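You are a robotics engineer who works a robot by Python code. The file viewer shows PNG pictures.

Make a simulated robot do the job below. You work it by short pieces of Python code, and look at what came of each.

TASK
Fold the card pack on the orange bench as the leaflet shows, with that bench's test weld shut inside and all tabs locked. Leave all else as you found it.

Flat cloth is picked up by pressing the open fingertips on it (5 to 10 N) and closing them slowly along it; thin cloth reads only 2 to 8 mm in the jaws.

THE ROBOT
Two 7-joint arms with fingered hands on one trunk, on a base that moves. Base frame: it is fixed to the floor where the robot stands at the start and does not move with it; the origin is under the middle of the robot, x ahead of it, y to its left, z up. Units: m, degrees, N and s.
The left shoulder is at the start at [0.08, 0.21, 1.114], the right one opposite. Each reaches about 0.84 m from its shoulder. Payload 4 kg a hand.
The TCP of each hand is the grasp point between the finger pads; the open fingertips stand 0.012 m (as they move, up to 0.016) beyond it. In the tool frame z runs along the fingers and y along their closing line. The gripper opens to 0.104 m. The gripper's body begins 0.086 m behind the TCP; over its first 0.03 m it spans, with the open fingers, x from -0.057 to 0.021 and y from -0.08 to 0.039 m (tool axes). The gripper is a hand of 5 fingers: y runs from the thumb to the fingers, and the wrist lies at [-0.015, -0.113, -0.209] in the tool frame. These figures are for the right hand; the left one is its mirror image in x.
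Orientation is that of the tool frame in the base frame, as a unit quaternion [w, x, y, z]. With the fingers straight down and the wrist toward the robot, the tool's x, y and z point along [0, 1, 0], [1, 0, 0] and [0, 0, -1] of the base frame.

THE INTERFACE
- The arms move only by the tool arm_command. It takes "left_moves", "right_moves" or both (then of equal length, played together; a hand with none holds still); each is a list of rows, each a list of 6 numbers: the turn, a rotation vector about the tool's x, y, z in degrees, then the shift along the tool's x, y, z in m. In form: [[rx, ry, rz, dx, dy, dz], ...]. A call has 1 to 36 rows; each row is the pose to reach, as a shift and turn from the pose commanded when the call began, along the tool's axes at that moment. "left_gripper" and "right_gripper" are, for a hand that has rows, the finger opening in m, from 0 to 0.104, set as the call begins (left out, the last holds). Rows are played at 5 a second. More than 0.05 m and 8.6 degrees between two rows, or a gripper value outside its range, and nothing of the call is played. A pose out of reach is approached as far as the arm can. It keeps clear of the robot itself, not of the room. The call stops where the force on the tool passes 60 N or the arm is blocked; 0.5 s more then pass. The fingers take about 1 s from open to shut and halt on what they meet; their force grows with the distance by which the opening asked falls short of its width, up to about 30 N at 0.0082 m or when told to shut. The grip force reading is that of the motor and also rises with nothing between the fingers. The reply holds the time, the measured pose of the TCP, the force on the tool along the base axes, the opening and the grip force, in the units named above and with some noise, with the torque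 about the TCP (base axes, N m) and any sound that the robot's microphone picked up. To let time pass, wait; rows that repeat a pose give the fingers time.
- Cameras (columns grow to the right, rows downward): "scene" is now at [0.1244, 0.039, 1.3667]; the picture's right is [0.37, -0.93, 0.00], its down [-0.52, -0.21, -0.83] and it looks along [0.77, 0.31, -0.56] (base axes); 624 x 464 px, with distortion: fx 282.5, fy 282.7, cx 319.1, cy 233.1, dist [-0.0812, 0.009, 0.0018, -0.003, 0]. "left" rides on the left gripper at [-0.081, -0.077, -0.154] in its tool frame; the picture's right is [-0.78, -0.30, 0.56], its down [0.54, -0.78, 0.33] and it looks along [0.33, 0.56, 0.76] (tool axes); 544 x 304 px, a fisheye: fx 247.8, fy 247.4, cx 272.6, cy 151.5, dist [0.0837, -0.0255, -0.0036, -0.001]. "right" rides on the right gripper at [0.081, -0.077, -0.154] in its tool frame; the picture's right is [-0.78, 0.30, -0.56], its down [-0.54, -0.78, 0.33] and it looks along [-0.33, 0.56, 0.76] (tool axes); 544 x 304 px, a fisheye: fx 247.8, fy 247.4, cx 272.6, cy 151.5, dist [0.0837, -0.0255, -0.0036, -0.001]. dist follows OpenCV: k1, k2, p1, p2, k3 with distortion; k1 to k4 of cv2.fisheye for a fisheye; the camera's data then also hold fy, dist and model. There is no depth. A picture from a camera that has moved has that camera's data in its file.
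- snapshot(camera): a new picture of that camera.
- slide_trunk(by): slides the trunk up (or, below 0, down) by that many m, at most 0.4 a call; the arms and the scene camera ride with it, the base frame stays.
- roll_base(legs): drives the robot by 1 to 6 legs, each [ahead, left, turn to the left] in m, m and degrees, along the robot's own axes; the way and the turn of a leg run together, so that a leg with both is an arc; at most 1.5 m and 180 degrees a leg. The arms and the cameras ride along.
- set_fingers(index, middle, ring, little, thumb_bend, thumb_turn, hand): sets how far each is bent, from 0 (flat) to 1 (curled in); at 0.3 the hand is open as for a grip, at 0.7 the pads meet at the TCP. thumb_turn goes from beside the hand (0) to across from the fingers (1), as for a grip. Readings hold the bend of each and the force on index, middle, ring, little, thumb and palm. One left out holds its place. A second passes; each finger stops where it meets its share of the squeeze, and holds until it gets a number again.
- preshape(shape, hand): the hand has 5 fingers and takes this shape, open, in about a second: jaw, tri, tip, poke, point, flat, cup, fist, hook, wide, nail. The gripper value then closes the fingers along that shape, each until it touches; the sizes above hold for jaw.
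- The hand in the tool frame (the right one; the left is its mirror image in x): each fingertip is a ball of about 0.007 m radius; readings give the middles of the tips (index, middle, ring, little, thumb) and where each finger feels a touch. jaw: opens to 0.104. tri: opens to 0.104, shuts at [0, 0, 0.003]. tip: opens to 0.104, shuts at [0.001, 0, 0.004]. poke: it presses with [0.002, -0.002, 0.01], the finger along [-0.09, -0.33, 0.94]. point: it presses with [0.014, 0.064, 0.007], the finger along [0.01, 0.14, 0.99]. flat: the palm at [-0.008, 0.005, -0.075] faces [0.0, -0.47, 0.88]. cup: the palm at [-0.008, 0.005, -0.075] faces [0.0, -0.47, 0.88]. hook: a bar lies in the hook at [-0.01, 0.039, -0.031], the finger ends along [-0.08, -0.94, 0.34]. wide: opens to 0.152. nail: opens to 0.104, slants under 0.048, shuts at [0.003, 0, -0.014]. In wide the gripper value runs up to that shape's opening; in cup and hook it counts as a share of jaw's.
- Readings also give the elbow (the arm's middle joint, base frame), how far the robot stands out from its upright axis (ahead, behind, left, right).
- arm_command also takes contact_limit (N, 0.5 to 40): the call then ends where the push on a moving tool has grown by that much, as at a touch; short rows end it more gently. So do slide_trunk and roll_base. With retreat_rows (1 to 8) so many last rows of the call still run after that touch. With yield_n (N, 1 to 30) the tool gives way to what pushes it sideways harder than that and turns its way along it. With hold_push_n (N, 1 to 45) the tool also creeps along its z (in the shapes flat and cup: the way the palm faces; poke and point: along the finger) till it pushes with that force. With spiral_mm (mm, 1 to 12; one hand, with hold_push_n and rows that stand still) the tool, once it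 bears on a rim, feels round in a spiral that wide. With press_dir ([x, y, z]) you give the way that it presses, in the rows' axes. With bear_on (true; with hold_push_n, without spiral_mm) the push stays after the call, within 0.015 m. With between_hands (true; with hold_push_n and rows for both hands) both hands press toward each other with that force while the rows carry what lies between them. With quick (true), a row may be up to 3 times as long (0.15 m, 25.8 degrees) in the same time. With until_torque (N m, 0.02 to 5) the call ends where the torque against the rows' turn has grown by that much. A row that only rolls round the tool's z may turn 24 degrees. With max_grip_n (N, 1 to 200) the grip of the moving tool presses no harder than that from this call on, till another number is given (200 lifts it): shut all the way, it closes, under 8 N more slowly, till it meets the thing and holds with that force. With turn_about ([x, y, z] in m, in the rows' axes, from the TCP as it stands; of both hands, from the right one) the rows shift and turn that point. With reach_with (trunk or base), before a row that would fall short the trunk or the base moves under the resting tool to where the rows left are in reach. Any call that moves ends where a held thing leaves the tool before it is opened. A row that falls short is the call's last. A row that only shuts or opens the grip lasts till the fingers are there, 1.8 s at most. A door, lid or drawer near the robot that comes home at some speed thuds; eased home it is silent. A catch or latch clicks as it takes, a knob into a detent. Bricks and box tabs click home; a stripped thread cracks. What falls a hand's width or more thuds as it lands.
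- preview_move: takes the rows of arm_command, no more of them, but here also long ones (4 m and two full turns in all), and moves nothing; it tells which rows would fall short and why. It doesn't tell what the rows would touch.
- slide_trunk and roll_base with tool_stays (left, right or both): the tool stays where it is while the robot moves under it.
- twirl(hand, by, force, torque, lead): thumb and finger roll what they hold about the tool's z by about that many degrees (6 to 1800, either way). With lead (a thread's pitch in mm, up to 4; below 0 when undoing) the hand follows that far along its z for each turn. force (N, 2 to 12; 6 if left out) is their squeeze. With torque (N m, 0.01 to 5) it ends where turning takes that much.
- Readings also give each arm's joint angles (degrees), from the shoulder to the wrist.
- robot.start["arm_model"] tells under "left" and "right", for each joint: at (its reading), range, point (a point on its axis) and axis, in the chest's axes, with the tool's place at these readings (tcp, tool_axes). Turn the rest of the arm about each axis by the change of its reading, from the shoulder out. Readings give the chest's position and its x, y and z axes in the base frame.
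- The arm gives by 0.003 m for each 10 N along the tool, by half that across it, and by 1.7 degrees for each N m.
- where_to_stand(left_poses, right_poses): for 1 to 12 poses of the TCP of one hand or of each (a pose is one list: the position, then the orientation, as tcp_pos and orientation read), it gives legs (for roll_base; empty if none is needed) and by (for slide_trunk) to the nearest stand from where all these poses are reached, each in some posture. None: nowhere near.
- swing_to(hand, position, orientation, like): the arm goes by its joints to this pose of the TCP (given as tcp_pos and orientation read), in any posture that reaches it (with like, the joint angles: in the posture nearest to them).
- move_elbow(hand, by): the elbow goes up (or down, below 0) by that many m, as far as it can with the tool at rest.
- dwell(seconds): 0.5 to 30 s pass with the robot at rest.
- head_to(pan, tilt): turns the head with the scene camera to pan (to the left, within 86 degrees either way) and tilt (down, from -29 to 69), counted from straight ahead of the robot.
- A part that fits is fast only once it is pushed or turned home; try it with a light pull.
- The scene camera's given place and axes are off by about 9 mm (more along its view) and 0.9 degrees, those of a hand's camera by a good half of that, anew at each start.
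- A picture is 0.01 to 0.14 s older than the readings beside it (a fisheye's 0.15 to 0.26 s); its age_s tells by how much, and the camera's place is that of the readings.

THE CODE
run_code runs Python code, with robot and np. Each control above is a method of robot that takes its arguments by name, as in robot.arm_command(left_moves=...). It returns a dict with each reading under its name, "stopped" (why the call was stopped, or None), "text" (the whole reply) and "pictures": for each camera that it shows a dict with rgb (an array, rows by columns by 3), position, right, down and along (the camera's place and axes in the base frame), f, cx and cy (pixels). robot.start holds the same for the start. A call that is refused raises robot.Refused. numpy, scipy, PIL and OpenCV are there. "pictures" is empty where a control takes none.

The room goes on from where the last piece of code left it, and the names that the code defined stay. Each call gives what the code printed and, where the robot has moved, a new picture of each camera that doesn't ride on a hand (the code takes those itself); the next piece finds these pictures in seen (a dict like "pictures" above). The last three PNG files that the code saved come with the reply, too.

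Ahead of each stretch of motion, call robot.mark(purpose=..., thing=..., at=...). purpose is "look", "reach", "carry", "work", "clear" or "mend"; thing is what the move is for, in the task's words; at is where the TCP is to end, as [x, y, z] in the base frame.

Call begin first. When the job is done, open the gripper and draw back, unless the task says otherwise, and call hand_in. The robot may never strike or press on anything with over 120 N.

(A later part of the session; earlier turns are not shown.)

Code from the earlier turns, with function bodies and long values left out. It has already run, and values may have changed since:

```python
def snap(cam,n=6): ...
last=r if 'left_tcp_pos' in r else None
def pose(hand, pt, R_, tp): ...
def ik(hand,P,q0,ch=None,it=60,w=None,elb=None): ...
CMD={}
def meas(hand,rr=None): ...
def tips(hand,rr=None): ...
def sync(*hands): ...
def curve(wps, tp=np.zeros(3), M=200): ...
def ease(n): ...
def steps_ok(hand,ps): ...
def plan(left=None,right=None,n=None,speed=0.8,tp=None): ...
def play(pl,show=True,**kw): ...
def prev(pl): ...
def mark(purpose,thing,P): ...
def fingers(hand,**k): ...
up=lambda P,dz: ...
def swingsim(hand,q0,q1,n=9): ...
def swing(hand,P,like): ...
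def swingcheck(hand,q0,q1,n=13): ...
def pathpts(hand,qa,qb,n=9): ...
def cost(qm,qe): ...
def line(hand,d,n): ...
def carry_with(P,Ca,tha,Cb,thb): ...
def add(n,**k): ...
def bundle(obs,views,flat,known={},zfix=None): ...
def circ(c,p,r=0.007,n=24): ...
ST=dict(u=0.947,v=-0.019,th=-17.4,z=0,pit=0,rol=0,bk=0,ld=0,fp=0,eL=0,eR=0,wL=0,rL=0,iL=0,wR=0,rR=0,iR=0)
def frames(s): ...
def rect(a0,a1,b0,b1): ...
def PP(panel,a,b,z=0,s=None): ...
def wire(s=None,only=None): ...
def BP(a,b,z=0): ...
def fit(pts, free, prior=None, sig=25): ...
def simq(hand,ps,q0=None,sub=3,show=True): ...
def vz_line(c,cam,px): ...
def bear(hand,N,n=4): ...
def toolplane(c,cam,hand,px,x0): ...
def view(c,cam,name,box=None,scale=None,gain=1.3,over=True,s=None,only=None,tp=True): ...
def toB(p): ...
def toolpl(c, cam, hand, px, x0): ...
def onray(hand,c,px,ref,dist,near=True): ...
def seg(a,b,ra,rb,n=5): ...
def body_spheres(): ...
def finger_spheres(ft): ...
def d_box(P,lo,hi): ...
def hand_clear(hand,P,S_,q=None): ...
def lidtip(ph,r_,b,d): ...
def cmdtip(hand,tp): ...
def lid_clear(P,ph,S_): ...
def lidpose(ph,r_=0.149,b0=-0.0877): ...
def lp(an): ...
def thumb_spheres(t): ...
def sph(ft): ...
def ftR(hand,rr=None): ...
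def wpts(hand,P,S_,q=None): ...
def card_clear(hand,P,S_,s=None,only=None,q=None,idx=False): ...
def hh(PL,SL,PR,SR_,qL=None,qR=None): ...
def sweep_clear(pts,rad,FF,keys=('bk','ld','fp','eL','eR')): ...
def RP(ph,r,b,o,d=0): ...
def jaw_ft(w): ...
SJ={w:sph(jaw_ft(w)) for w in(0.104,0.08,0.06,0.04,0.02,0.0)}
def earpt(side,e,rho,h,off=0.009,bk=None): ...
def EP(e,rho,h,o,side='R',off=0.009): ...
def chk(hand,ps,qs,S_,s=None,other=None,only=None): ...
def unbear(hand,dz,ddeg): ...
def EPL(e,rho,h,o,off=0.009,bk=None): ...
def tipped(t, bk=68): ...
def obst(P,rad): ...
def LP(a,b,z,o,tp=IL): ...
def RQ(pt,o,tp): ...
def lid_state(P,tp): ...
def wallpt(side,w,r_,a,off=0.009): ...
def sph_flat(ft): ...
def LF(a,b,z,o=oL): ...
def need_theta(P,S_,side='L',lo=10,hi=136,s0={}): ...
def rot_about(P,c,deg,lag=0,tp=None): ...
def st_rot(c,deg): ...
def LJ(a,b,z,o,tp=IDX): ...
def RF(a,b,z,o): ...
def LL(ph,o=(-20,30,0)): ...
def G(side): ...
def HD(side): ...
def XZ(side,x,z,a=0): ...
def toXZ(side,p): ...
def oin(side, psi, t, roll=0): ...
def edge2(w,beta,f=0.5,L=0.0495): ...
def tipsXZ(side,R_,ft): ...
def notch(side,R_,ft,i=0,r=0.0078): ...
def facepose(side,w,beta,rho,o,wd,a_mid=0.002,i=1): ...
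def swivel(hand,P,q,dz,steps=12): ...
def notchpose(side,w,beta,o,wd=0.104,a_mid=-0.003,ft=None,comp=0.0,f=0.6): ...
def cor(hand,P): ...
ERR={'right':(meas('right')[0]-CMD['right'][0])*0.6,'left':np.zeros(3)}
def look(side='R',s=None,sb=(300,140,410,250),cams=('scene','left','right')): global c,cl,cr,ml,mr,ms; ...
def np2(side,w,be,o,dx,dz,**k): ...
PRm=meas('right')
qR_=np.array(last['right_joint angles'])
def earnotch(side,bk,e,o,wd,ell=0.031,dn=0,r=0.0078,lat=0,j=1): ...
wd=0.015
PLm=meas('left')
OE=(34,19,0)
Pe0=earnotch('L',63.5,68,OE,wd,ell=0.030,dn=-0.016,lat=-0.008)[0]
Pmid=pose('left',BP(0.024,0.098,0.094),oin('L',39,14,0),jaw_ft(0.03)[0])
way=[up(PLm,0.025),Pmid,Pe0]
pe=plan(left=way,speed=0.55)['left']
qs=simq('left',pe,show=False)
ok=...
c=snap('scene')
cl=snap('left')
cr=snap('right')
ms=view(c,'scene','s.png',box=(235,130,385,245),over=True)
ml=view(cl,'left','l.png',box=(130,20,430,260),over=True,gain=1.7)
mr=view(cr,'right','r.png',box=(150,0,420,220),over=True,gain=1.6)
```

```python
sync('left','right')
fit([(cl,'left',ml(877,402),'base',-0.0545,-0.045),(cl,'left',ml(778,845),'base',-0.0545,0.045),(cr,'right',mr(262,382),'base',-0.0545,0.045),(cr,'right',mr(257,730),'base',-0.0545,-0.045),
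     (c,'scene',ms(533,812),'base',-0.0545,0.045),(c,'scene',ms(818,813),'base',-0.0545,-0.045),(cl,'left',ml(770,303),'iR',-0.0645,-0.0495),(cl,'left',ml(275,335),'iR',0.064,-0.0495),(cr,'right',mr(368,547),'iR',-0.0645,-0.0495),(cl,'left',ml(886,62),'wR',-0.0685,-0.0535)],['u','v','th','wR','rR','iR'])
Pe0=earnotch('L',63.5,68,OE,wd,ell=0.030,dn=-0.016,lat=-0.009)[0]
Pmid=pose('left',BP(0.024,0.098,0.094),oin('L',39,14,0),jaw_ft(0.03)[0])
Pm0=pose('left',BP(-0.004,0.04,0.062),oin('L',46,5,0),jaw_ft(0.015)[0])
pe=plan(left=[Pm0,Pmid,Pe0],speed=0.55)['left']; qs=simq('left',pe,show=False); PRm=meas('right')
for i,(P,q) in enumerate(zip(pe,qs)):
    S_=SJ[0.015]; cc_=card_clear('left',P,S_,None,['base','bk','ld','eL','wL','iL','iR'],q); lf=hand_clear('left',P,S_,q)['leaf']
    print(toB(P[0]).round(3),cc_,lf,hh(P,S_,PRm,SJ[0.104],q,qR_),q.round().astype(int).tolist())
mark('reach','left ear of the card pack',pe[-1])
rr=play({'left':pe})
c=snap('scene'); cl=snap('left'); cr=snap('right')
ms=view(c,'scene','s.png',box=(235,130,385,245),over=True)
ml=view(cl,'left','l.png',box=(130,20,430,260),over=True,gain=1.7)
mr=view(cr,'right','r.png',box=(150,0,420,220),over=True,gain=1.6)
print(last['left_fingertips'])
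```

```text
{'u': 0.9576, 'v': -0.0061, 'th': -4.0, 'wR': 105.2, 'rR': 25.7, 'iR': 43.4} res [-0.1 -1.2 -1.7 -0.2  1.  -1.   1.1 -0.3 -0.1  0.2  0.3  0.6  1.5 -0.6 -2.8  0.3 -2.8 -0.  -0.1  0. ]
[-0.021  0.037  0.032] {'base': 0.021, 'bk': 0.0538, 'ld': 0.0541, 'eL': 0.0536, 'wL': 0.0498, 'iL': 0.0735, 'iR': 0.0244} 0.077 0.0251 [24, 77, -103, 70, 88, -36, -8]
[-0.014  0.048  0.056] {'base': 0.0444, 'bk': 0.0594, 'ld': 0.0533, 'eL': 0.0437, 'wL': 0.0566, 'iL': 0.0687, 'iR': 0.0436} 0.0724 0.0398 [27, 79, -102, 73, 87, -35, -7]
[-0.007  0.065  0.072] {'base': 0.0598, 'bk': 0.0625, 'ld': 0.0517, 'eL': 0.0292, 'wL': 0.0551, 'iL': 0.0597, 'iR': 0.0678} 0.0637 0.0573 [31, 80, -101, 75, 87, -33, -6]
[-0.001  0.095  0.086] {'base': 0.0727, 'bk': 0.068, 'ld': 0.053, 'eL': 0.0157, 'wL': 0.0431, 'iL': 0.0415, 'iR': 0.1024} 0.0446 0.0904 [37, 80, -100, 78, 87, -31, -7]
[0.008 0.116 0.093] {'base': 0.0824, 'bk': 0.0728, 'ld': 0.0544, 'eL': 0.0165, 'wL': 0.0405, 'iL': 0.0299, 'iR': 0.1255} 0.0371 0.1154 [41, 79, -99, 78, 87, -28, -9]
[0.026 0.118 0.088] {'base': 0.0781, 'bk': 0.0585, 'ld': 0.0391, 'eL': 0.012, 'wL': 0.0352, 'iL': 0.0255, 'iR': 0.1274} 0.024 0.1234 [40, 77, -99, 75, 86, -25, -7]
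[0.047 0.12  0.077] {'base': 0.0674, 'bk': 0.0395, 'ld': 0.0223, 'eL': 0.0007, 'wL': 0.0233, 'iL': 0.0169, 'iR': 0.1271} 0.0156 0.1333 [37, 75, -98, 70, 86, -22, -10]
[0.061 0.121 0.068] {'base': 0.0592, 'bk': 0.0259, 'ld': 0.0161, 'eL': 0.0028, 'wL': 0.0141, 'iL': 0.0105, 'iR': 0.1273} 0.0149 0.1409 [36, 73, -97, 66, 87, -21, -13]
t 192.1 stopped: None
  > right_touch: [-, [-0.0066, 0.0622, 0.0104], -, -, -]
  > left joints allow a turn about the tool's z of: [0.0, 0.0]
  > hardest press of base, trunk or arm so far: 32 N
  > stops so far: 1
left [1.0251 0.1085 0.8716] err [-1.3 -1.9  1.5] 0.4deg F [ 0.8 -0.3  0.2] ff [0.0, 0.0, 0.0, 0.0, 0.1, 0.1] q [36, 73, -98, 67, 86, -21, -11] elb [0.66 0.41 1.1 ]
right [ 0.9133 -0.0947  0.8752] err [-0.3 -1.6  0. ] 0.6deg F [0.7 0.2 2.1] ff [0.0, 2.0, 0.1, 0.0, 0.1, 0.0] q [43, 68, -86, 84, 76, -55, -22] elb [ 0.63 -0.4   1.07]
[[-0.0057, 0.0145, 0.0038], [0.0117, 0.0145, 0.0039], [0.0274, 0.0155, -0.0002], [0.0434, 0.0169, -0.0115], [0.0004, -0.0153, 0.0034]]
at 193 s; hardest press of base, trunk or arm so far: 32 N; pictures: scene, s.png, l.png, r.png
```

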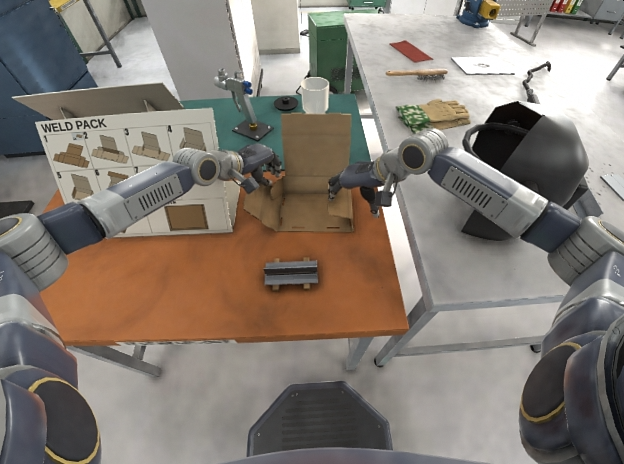

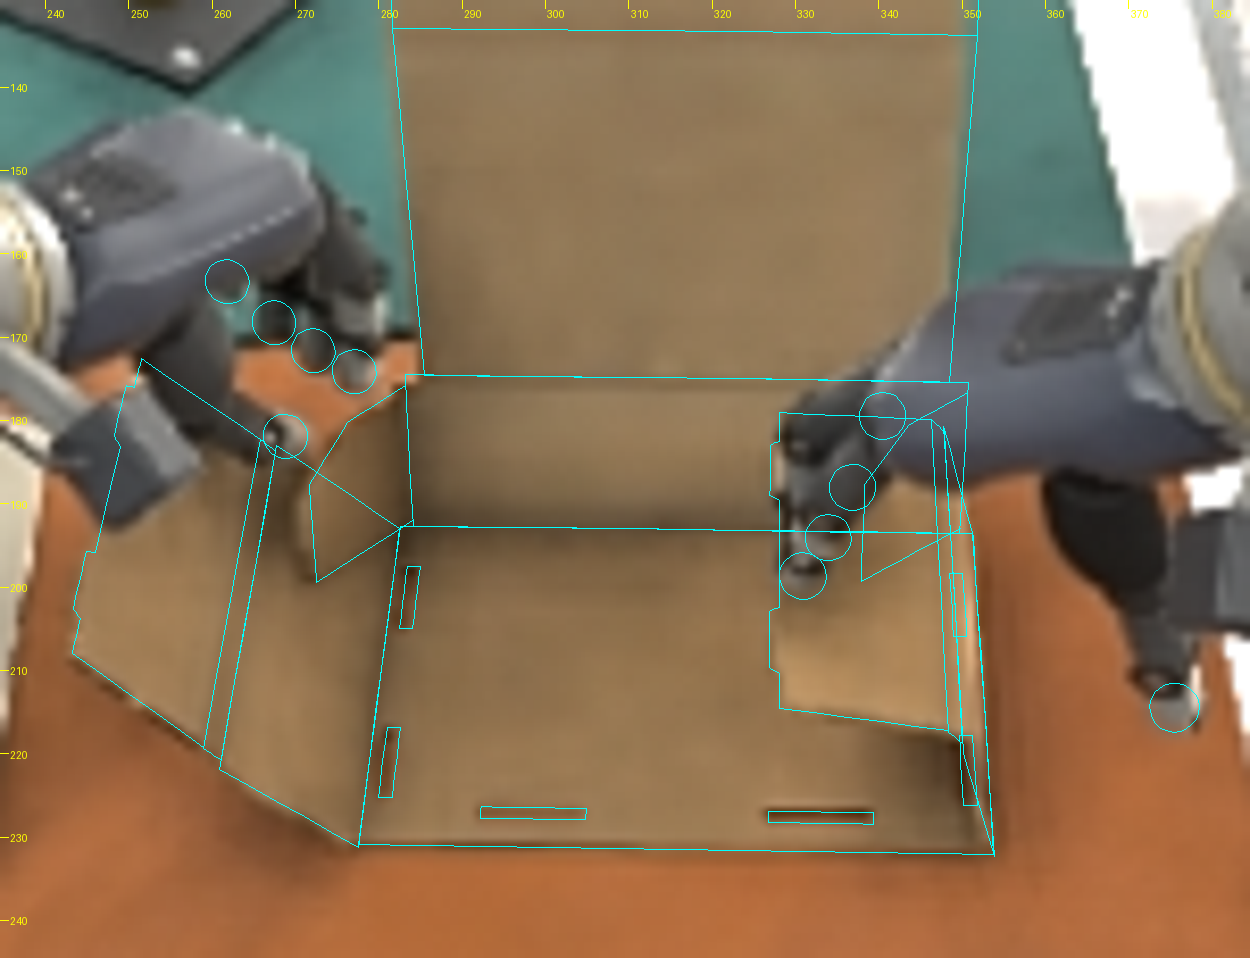

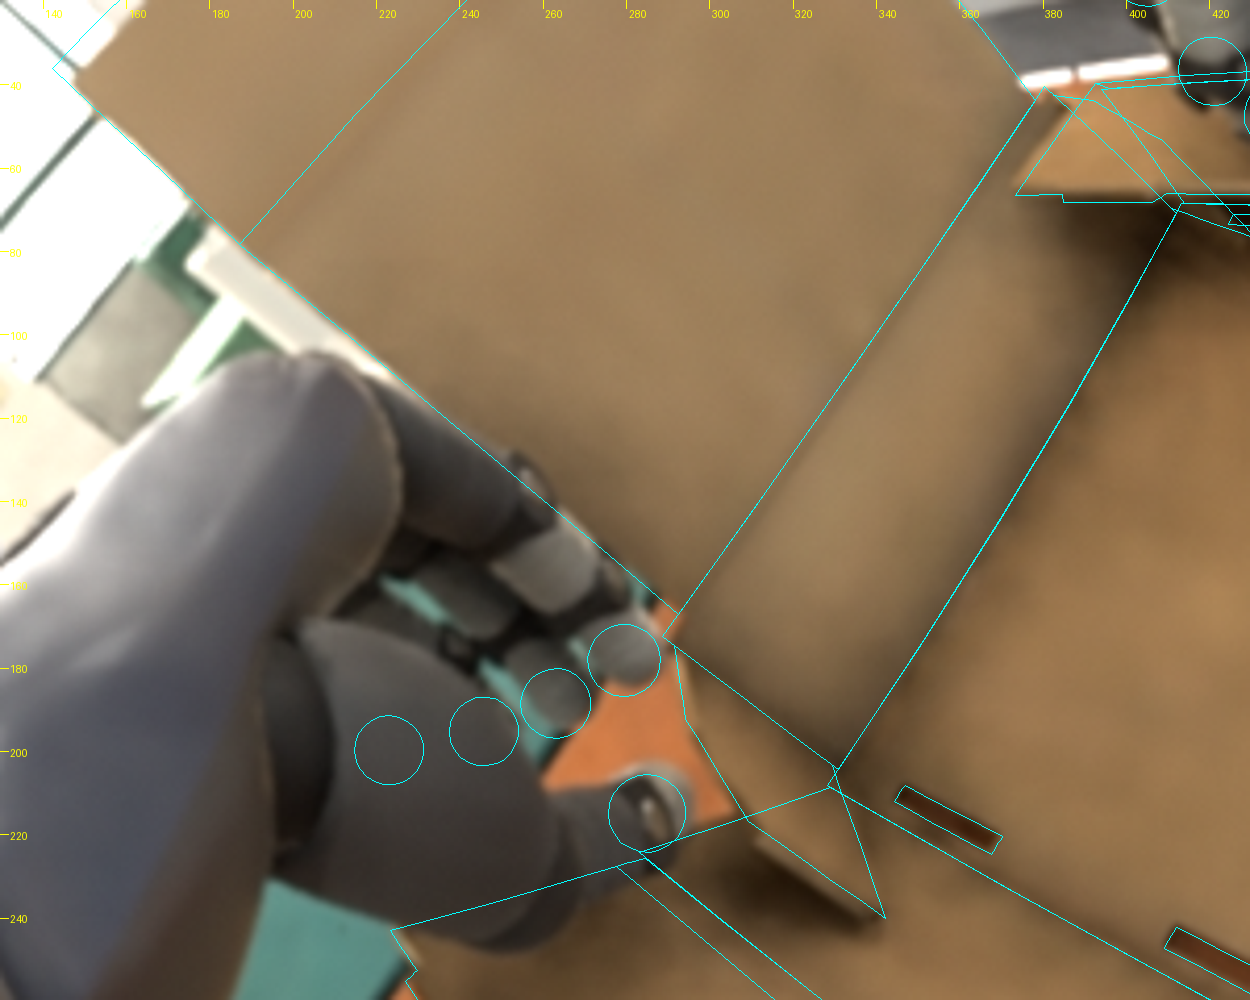

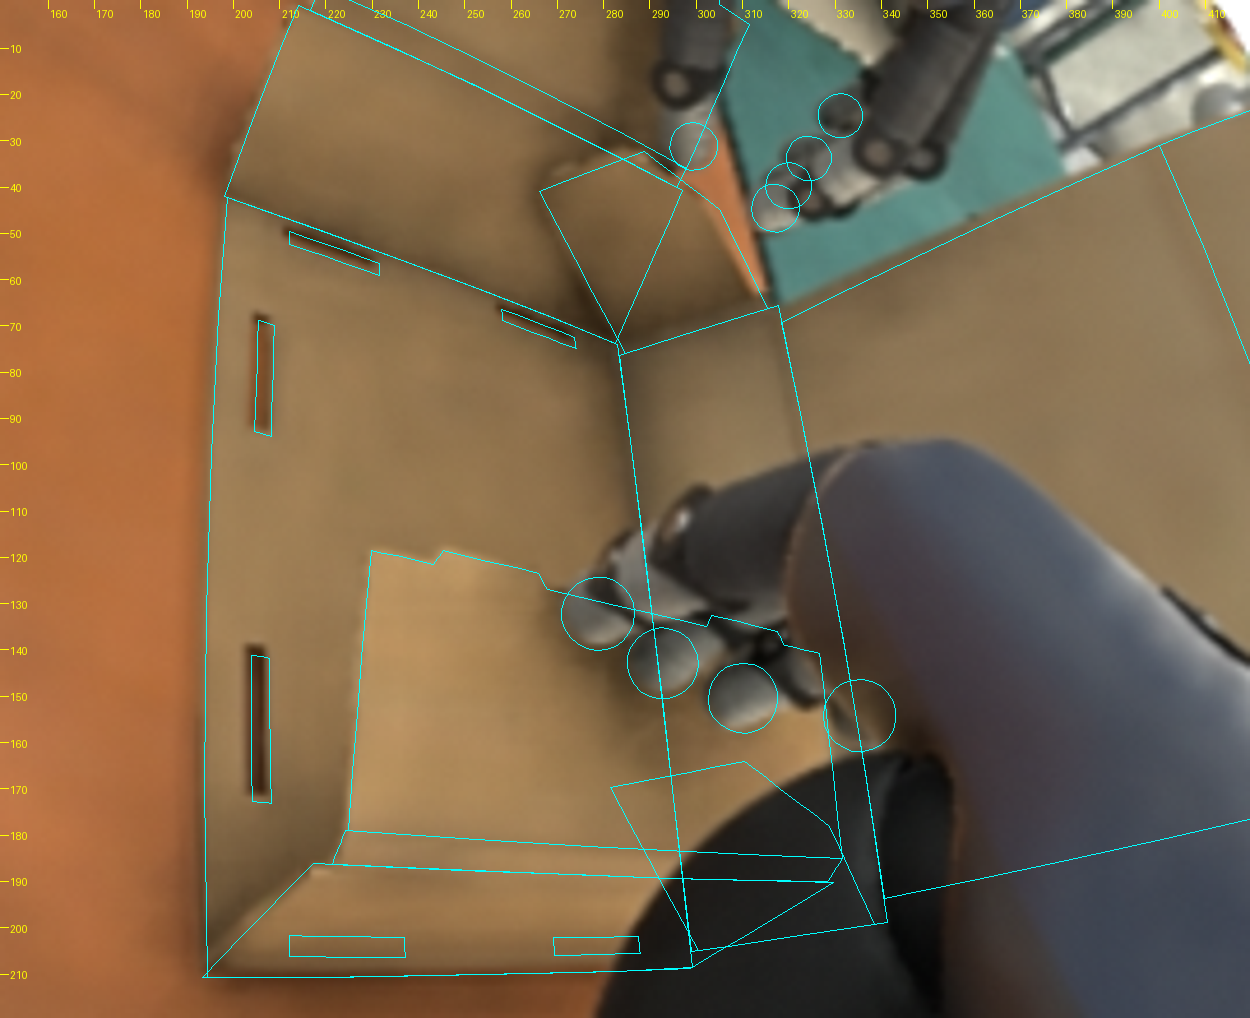

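```python
ERR['left']=(meas('left')[0]-CMD['left'][0])*0.6
seqL=[(63.5,66,-0.010,-0.002),(64,73,-0.008,0),(68,80,-0.007,0),(74,86,-0.006,0),(80,90,-0.004,0),(85,91,-0.0015,0),(89,91,0.0005,0),(90,91,0.001,0)]
pL=[cor('left',earnotch('L',bk,e,OE,wd,ell=0.030,dn=dn,lat=lat)[0]) for bk,e,dn,lat in seqL]
P0=CMD['right']; print([toXZ('R',t).round(4) for t in tips('right')[:3]])
dR=[(0,0.0005),(0.0015,0.001),(0.0045,0.001),(0.0075,0.0005),(0.0105,-0.0005),(0.0125,-0.002),(0.013,-0.0035),(0.013,-0.004)]
pR=[(P0[0]+XZ('R',dx,dz)-XZ('R',0,0),P0[1]) for dx,dz in dR]
print(steps_ok('left',pL),steps_ok('right',pR),[toB(P[0]).round(3) for P in pL])
mark('work','left ear and back wall of the card pack',pL[-1])
rr=play({'left':pL,'right':pR})
c=snap('scene'); cl=snap('left'); cr=snap('right'); s_={**ST,'bk':88,'eL':91,'wR':91,'rR':42,'iR':48,'eR':92,'ld':10}
ms=view(c,'scene','s.png',box=(235,110,385,245),over=True,s=s_)
ml=view(cl,'left','l.png',box=(200,0,500,260),over=True,gain=1.7,s=s_)
mr=view(cr,'right','r.png',box=(150,0,420,220),over=True,gain=1.6,s=s_)
print([toB(t).round(4) for t in tips('left')],[toXZ('R',t).round(4) for t in tips('right')[:3]])
```

```text
[array([-0.0611,  0.0693, -0.0162]), array([-0.0533,  0.0694, -0.0006]), array([-0.0461,  0.0759,  0.0144])]
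True True [array([0.057, 0.117, 0.062]), array([0.053, 0.111, 0.062]), array([0.048, 0.108, 0.061]), array([0.041, 0.104, 0.061]), array([0.034, 0.102, 0.059]), array([0.029, 0.102, 0.055]), array([0.025, 0.102, 0.051]), array([0.024, 0.102, 0.05 ])]
t 194.8 stopped: None
  > left_touch: [-, [0.0081, 0.0093, 0.0099], -, -, -]
  > right_touch: [-, [-0.0069, 0.0607, 0.0109], -, -, -]
  > left joints allow a turn about the tool's z of: [0.0, -180.0]
  > right joints allow a turn about the tool's z of: [190.0, -140.0]
  > hardest press of base, trunk or arm so far: 32 N
  > stops so far: 1
left [0.9878 0.0923 0.858 ] err [-1.  -1.8  6. ] 0.8deg F [-2.2  1.5  7.9] ff [0.0, 8.3, 0.0, 0.1, 0.0, 0.0] q [39, 72, -102, 76, 66, -18, 10] elb [0.65 0.42 1.1 ]
right [ 0.911  -0.1092  0.874 ] err [-1.7 -3.1  2.8] 0.5deg F [0.1 0.2 1.9] ff [0.0, 2.7, 0.1, 0.0, 0.0, 0.0] q [45, 68, -86, 84, 77, -56, -24] elb [ 0.62 -0.4   1.07]
[array([0.0324, 0.0872, 0.0569]), array([0.0386, 0.102 , 0.0577]), array([0.0506, 0.1148, 0.061 ]), array([0.0576, 0.1295, 0.0722]), array([0.0125, 0.1081, 0.0472])] [array([-0.0464,  0.0684, -0.0173]), array([-0.0391,  0.0694, -0.0013]), array([-0.0312,  0.075 ,  0.0133])]
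at 195 s; hardest press of base, trunk or arm so far: 32 N; pictures: scene, s.png, l.png, r.png
```

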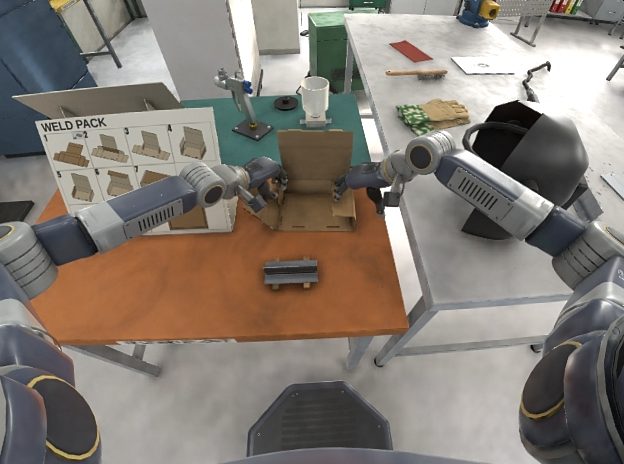

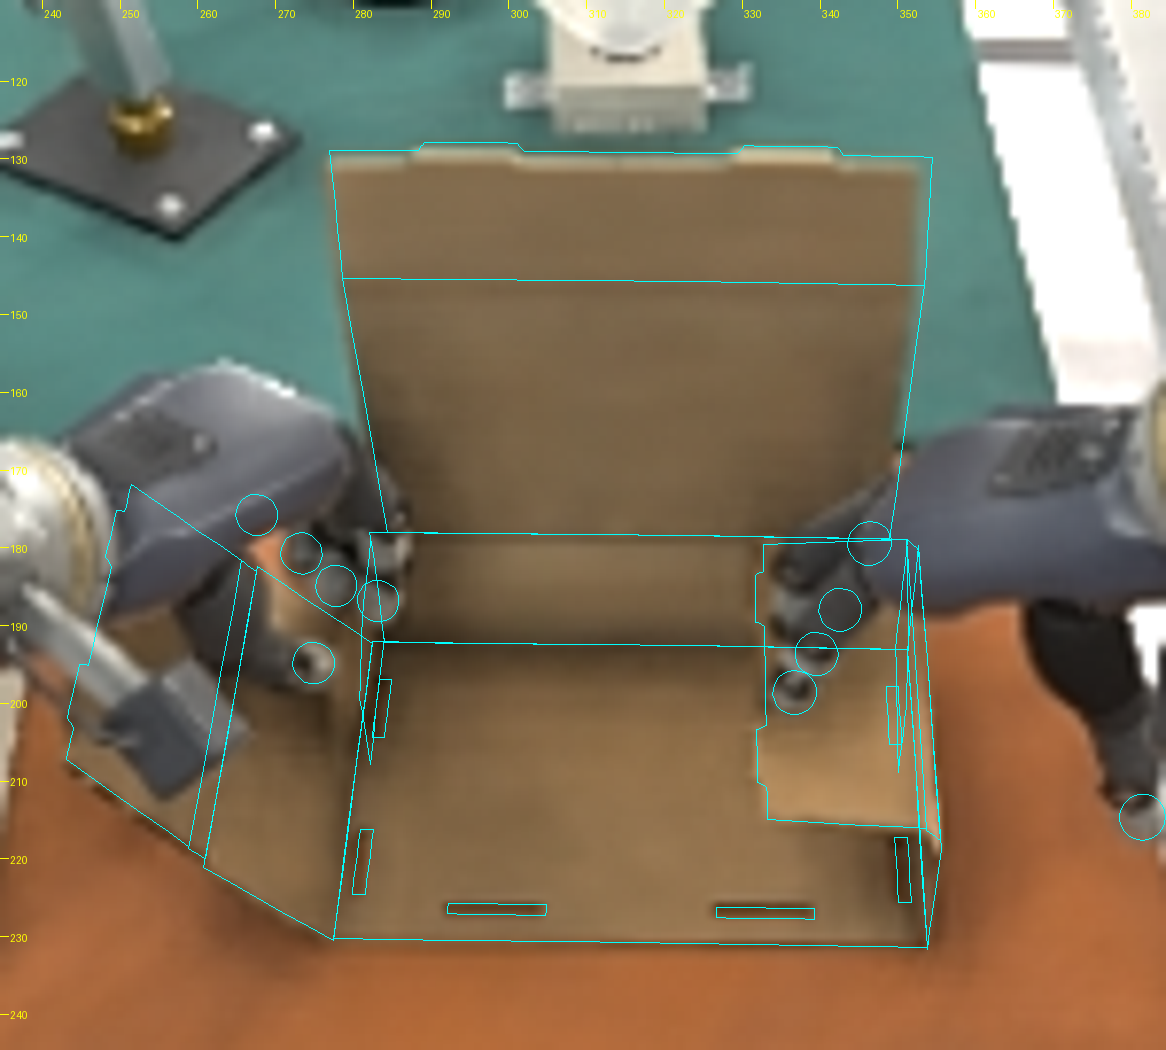

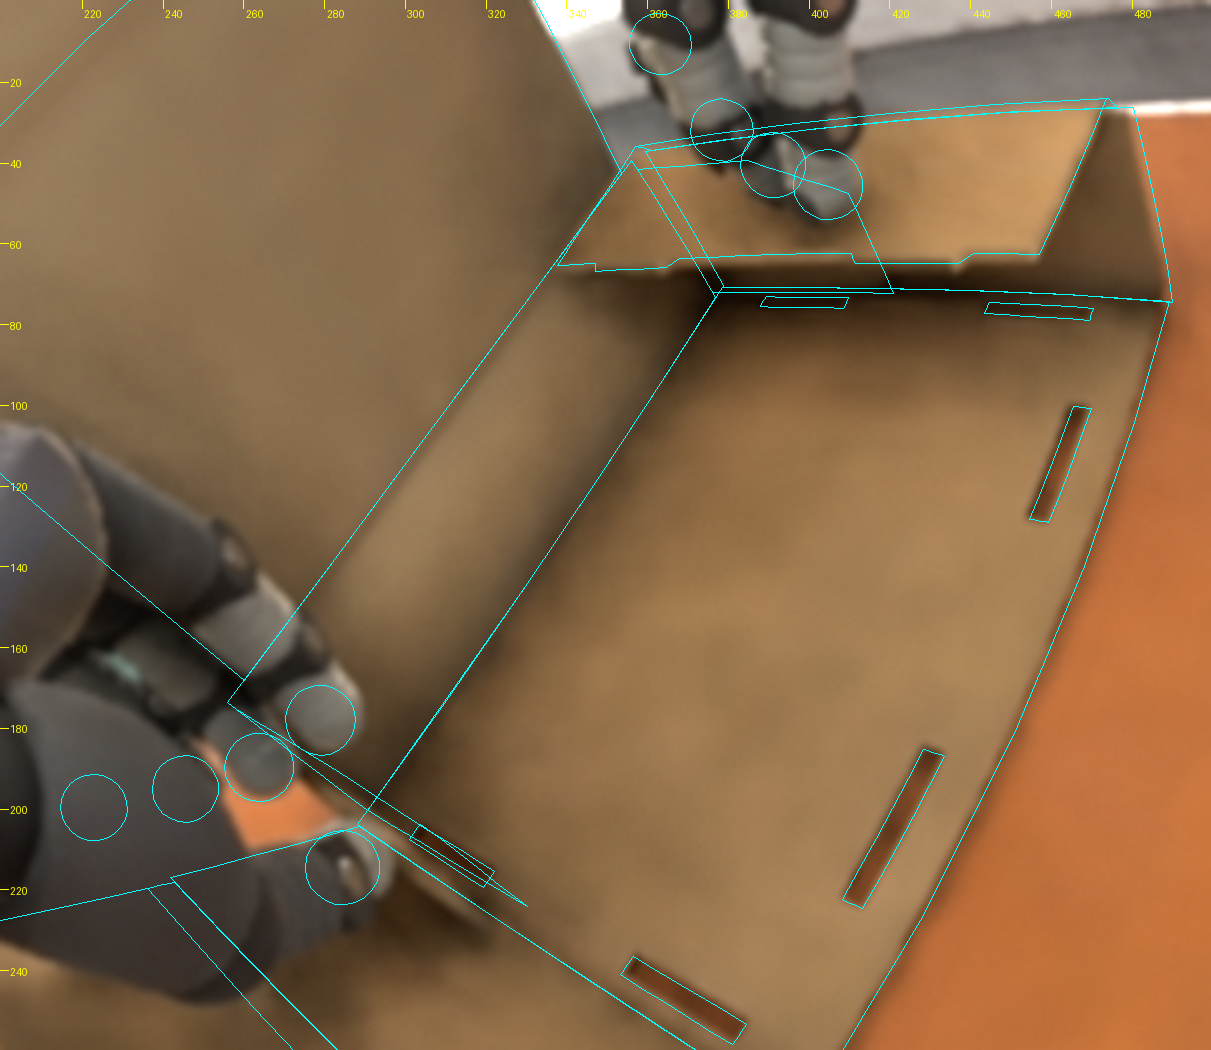

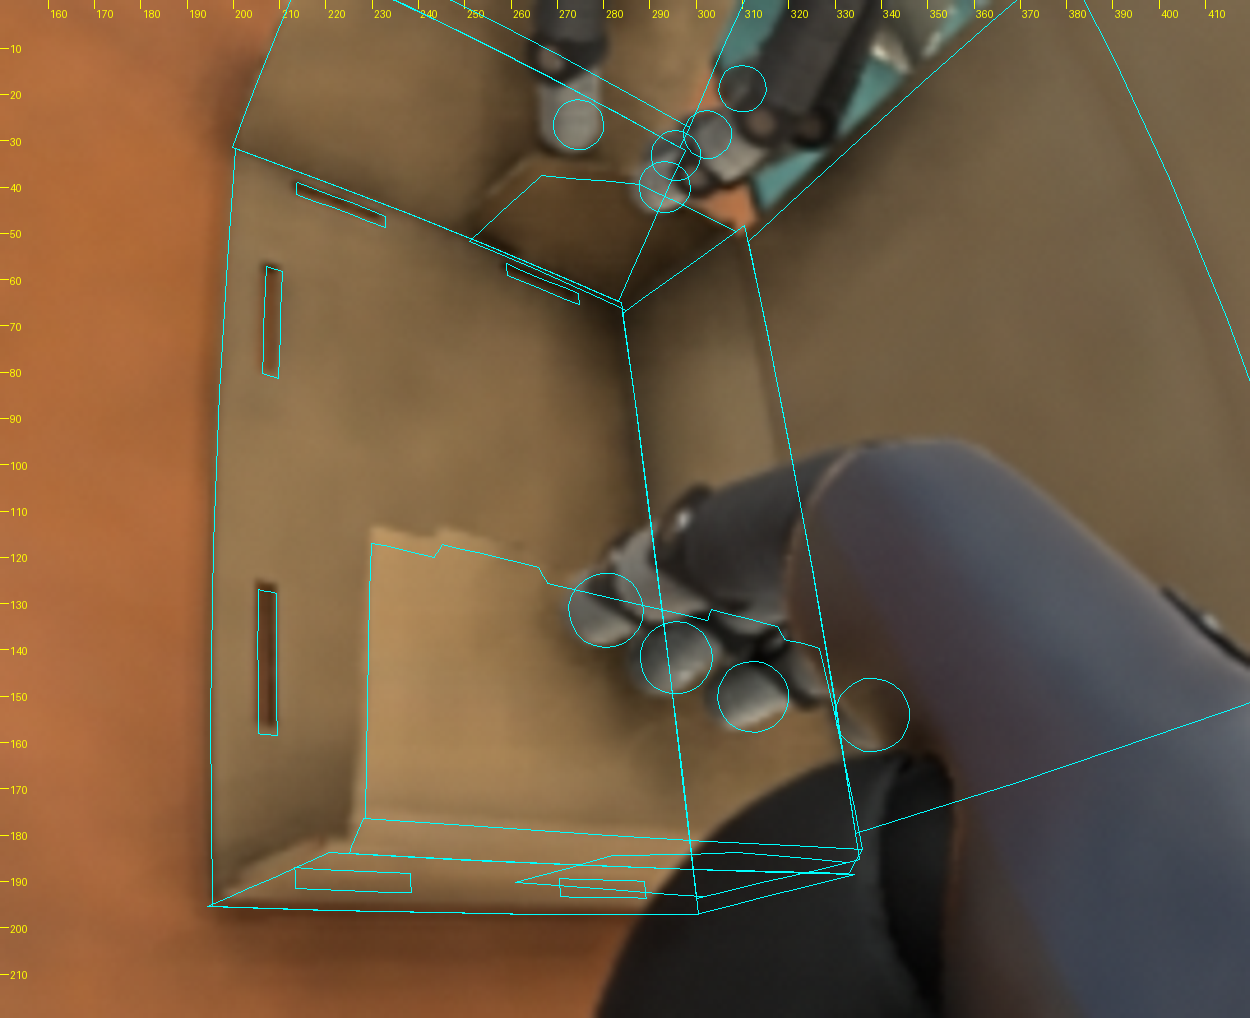

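```python
ST.update(bk=88,eL=85,wR=91,rR=42,iR=47,eR=92,ld=11,wL=45)
def facepose(side,w,beta,rho,o,wd,a_mid=-0.002,i=1,press=0.0015,f=0.5):
    R_=oin(side,*o); T=tipsXZ(side,R_,jaw_ft(wd)); e,k1,k2,d=edge2(w,beta,f); n=np.array([d[1],-d[0]]); c_=k2+rho*d+(0.009-press)*n
    return (XZ(side,c_[0]-T[i,0],c_[1]-T[i,1],a_mid-T[1,2]),R_)
ERR['right']=np.array([-0.001,-0.0015,0.0005])
P=facepose('R',91,89,0.0345,(62,-3,-4),0.104); print(((cor('right',P)[0]-CMD['right'][0])*1000).round(1))
seq=[(95,0.034,(66,-2,-3),0.079),(102,0.0335,(70,0,-2),0.058),(110,0.033,(74,2,-1),0.039),(119,0.0325,(78,3,0),0.035),(126,0.032,(80,4,0),0.035)]
p1=[cor('right',facepose('R',91,be,rho,o,w_,a_mid=-0.003)) for be,rho,o,w_ in seq]
PLm=meas('left'); qL=np.array(last['left_joint angles'])
for P,q,s in zip(p1,simq('right',p1,show=False),seq):
    S_=sph(jaw_ft(s[3])); T=np.array([toXZ('R',P[0]+P[1]@t) for t in jaw_ft(s[3])])
    print(T[[0,1,2,4]].round(3).tolist(),hand_clear('right',P,S_,q)['helm'],card_clear('right',P,S_,None,['ld','fp'],q),hh(PLm,SJ[0.015],P,S_,qL,q),q.round())
P=facepose('R',90,180,0.036,(82,2,0),0.01); q=ik('right',P,q)[0]; print(hand_clear('right',P,SJ[0.015],q),card_clear('right',P,SJ[0.015],None,['ld','fp','bk','base'],q),q.round())
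print(steps_ok('right',p1)); prev({'right':p1+[P]})
```

```text
[-1.1 -0.6  2.7]
[[-0.049, 0.061, -0.018], [-0.042, 0.062, -0.002], [-0.036, 0.066, 0.013], [0.039, 0.066, -0.051]] 0.0818 {'ld': 0.0223, 'fp': 0.0289} 0.1099 [ 39.  69. -84.  77.  82. -58. -30.]
[[-0.048, 0.057, -0.018], [-0.042, 0.057, -0.002], [-0.037, 0.062, 0.014], [0.023, 0.058, -0.038]] 0.0723 {'ld': 0.0175, 'fp': 0.0269} 0.1053 [ 37.  68. -83.  73.  87. -59. -39.]
[[-0.046, 0.052, -0.019], [-0.042, 0.052, -0.002], [-0.037, 0.057, 0.014], [0.008, 0.052, -0.028]] 0.0625 {'ld': 0.0141, 'fp': 0.0267} 0.1031 [ 35.  66. -81.  68.  91. -60. -47.]
[[-0.044, 0.047, -0.019], [-0.04, 0.047, -0.002], [-0.037, 0.051, 0.015], [0.007, 0.046, -0.023]] 0.0525 {'ld': 0.0129, 'fp': 0.0281} 0.1048 [ 34.  66. -79.  63.  95. -62. -55.]
[[-0.041, 0.043, -0.019], [-0.039, 0.043, -0.002], [-0.036, 0.047, 0.015], [0.009, 0.041, -0.022]] 0.0462 {'ld': 0.0135, 'fp': 0.0313} 0.1075 [ 34.  65. -78.  61.  97. -63. -59.]
{'bench': 0.0123, 'slab': 0.082, 'helm': 0.0397, 'leaf': 0.266, 'weld': 0.1456} {'base': 0.0106, 'bk': 0.0293, 'ld': 0.015, 'fp': 0.0507} [ 32.  64. -79.  57.  97. -64. -64.]
True
every row is in reach
right fingertips at the last pose, as now bent (base frame): [[0.9, 0.28, 0.823], [0.917, 0.283, 0.822], [0.933, 0.286, 0.826], [0.949, 0.285, 0.845], [0.922, 0.165, 0.822]]
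at 197 s; hardest press of base, trunk or arm so far: 32 N; pictures: scene
```

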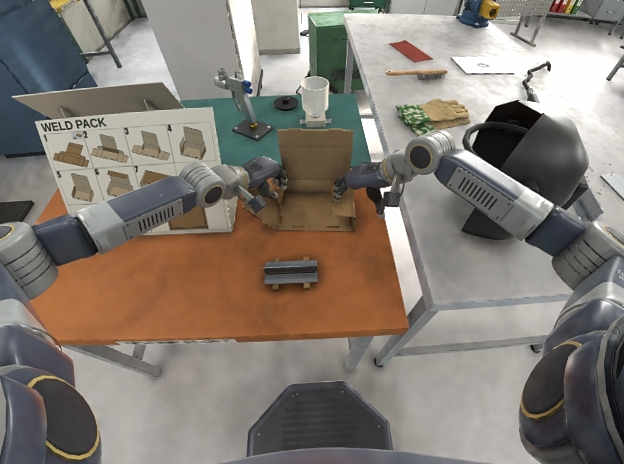

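```python
ERR['right']=np.array([-0.001,-0.0007,0.0005])
seq=[(95,0.034,(66,-2,-3),0.080),(102,0.0335,(70,0,-2),0.059),(110,0.033,(73,2,-1),0.041),(119,0.0325,(76,3,0),0.037),(126,0.032,(78,4,0),0.037)]
p1=[cor('right',facepose('R',91,be,rho,o,w_,a_mid=-0.003)) for be,rho,o,w_ in seq]
mark('work','right inner wall of the card pack',p1[-1])
rr=play({'right':p1},right_gripper=0.037)
def look3(s,sb=(235,110,385,245),lb=(300,0,520,150),rb=(150,60,400,280),over=True):
    global c,cl,cr,ms,ml,mr
    c=snap('scene'); cl=snap('left'); cr=snap('right'); s_={**ST,**s}
    ms=view(c,'scene','s.png',box=sb,over=over,s=s_); ml=view(cl,'left','l.png',box=lb,over=over,gain=1.8,s=s_); mr=view(cr,'right','r.png',box=rb,over=over,gain=1.6,s=s_)
look3({'rR':62,'iR':62})
print([toXZ('R',t).round(4).tolist() for t in tips('right')],last['right_grip_width'])
```

```text
t 199.0 stopped: None
  > left_touch: [-, [0.0087, 0.0128, 0.0118], -, -, -]
  > right_touch: [-, [-0.0146, 0.0268, 0.0125], [-0.0313, 0.0253, 0.0077], -, -]
  > right joints allow a turn about the tool's z of: [210.0, -60.0]
  > hardest press of base, trunk or arm so far: 32 N
  > stops so far: 1
left [0.9879 0.0929 0.8584] err [-0.9 -1.2  6.4] 0.9deg F [ 0.  -0.2  7.9] ff [0.0, 7.5, 0.0, 0.1, 0.0, 0.0] q [39, 72, -102, 76, 65, -18, 10] elb [0.65 0.42 1.09]
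right [ 0.9334 -0.0909  0.8493] err [-0.2 -2.4  1.5] 0.7deg F [1.3 0.9 2.6] ff [0.1, 0.9, 1.5, 0.0, 0.0, 0.1] q [35, 65, -79, 64, 95, -62, -56] elb [ 0.65 -0.36  1.05]
[[-0.0374, 0.0444, -0.0186], [-0.038, 0.0448, -0.0014], [-0.0313, 0.0487, 0.015], [-0.0279, 0.0601, 0.0283], [0.0112, 0.0421, -0.0229]] 0.0379
at 199 s; hardest press of base, trunk or arm so far: 32 N; pictures: scene, s.png, l.png, r.png
```

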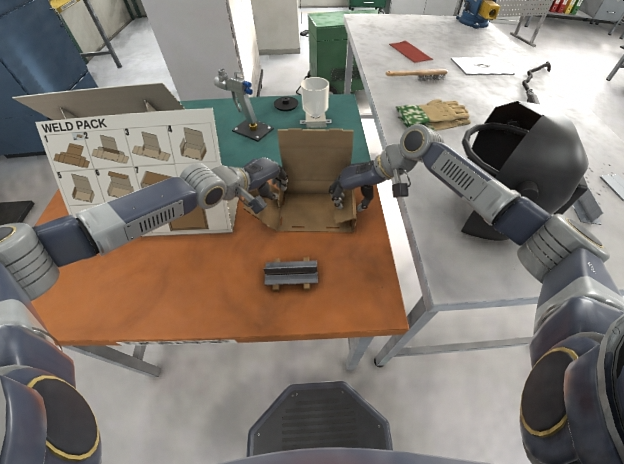

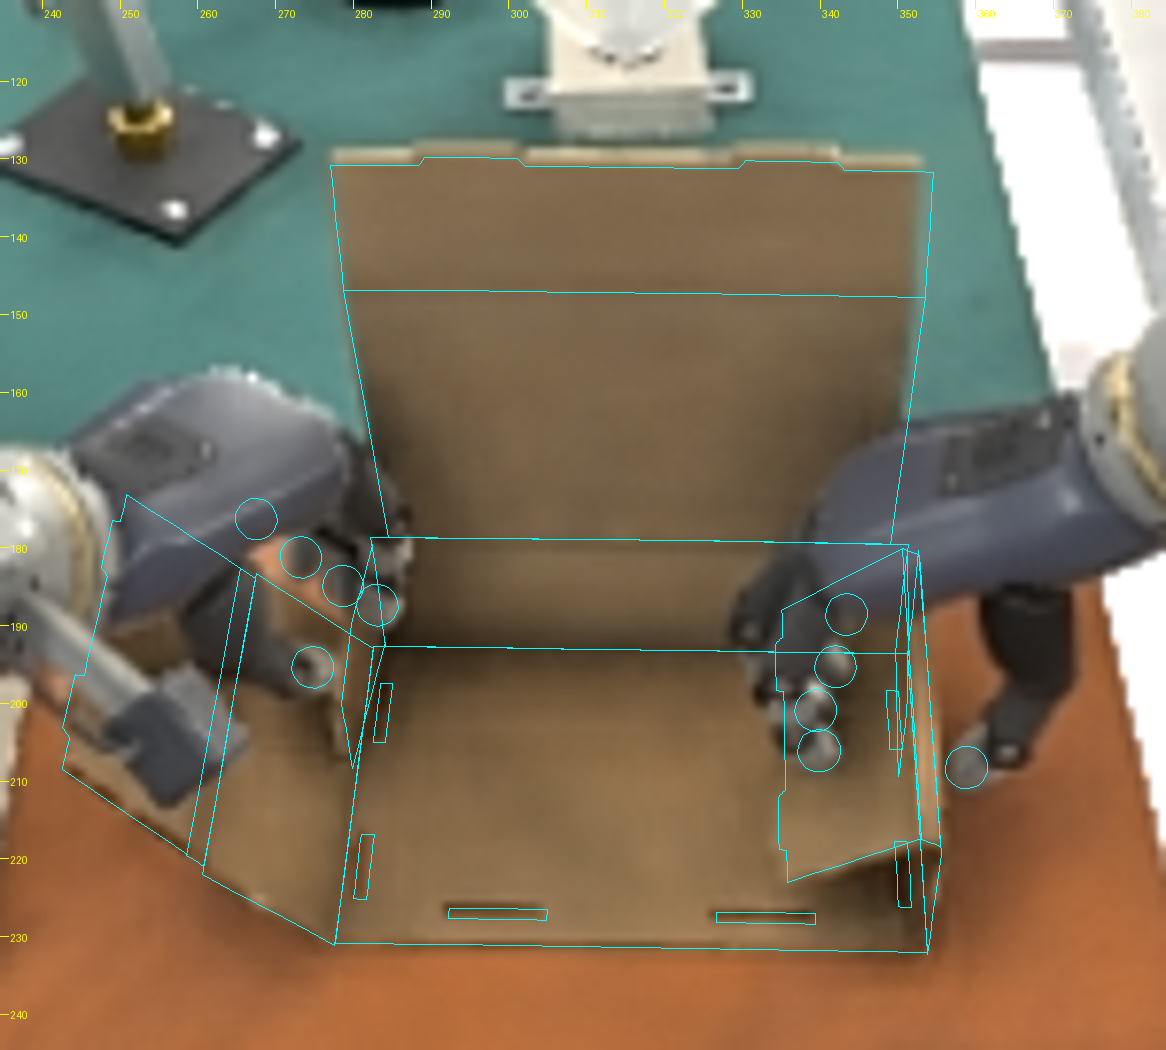

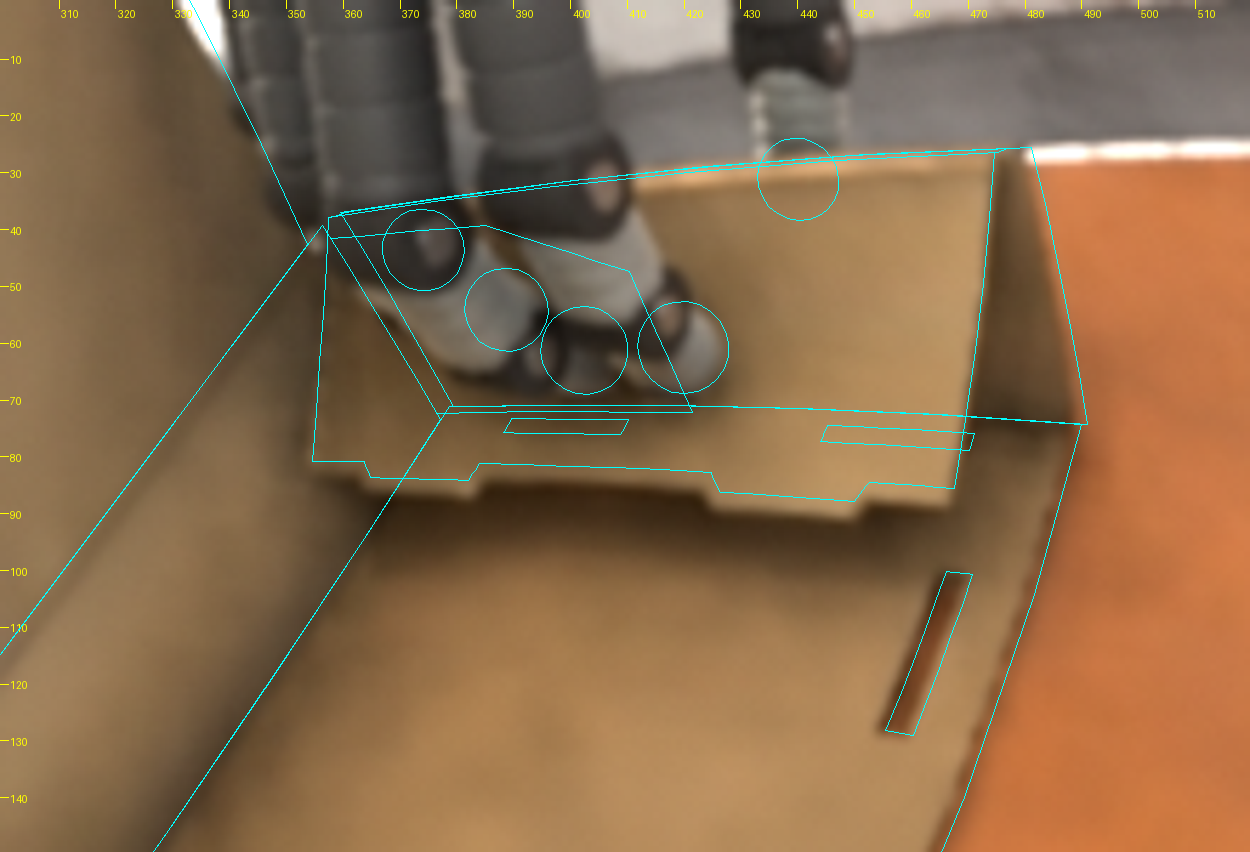

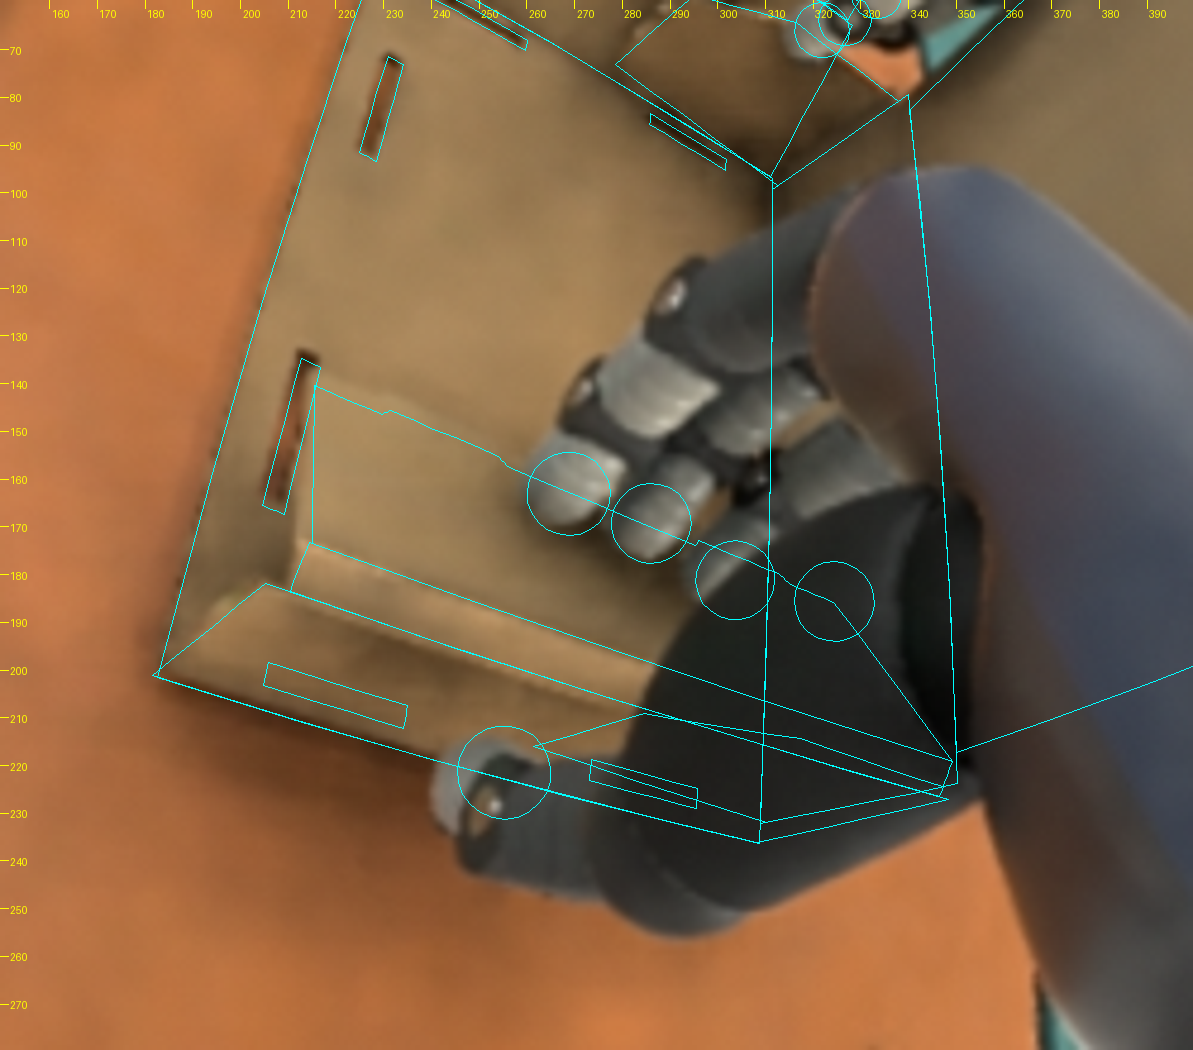

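```python
def pinchpose(side,x,z,o,a_mid=-0.003):
    R_=oin(side,*o); T=tipsXZ(side,R_,jaw_ft(0.01)); return (XZ(side,x,z,a_mid-T[1,2]),R_)
print(toXZ('R',CMD['right'][0]).round(4),toXZ('R',meas('right')[0]).round(4))
p2=[cor('right',pinchpose('R',x,z,o)) for x,z,o in[(-0.0065,0.038,(80,3,0)),(-0.004,0.030,(81,2,0)),(-0.0035,0.026,(82,2,0)),(-0.0035,0.0245,(82,2,0))]]
mark('work','right inner wall and its tabs',p2[-1])
rr=play({'right':p2},right_gripper=0.003,max_grip_n=10)
look3({'wR':90,'rR':90,'iR':90})
print([toXZ('R',t).round(4).tolist() for t in tips('right')],last['right_grip_width'],last['right_grasp_force'])
```

```text
[-0.0147  0.0454 -0.0183] [-0.0122  0.0469 -0.0183]
t 200.4 stopped: None
  > left_touch: [-, [0.0087, 0.013, 0.012], -, -, -]
  > right_touch: [[0.0058, 0.0199, 0.0061], -, [-0.0284, 0.0239, 0.0032], [-0.0422, 0.0186, -0.0109], -]
  > right joints allow a turn about the tool's z of: [200.0, -50.0]
  > hardest press of base, trunk or arm so far: 32 N
  > stops so far: 1
left [0.9877 0.0932 0.8584] err [-1.  -0.9  6.4] 1.0deg F [-0.6  0.3  6.1] ff [0.0, 7.0, 0.0, 0.0, 0.0, 0.0] q [39, 72, -102, 76, 66, -18, 10] elb [0.65 0.42 1.09]
right [ 0.9352 -0.0995  0.8284] err [-1.3 -0.4  2. ] 0.7deg F [-0.9  2.   3.7] ff [1.1, 0.0, 1.6, 1.0, 0.3, 0.0] q [33, 64, -78, 58, 96, -65, -63] elb [ 0.66 -0.35  1.05]
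[[-0.0295, 0.0234, -0.0185], [-0.0306, 0.0228, -0.001], [-0.0262, 0.0267, 0.0154], [-0.0193, 0.0381, 0.0289], [0.0078, 0.0231, -0.0171]] 0.0268 10.2
at 201 s; hardest press of base, trunk or arm so far: 32 N; pictures: scene, s.png, l.png, r.png
```

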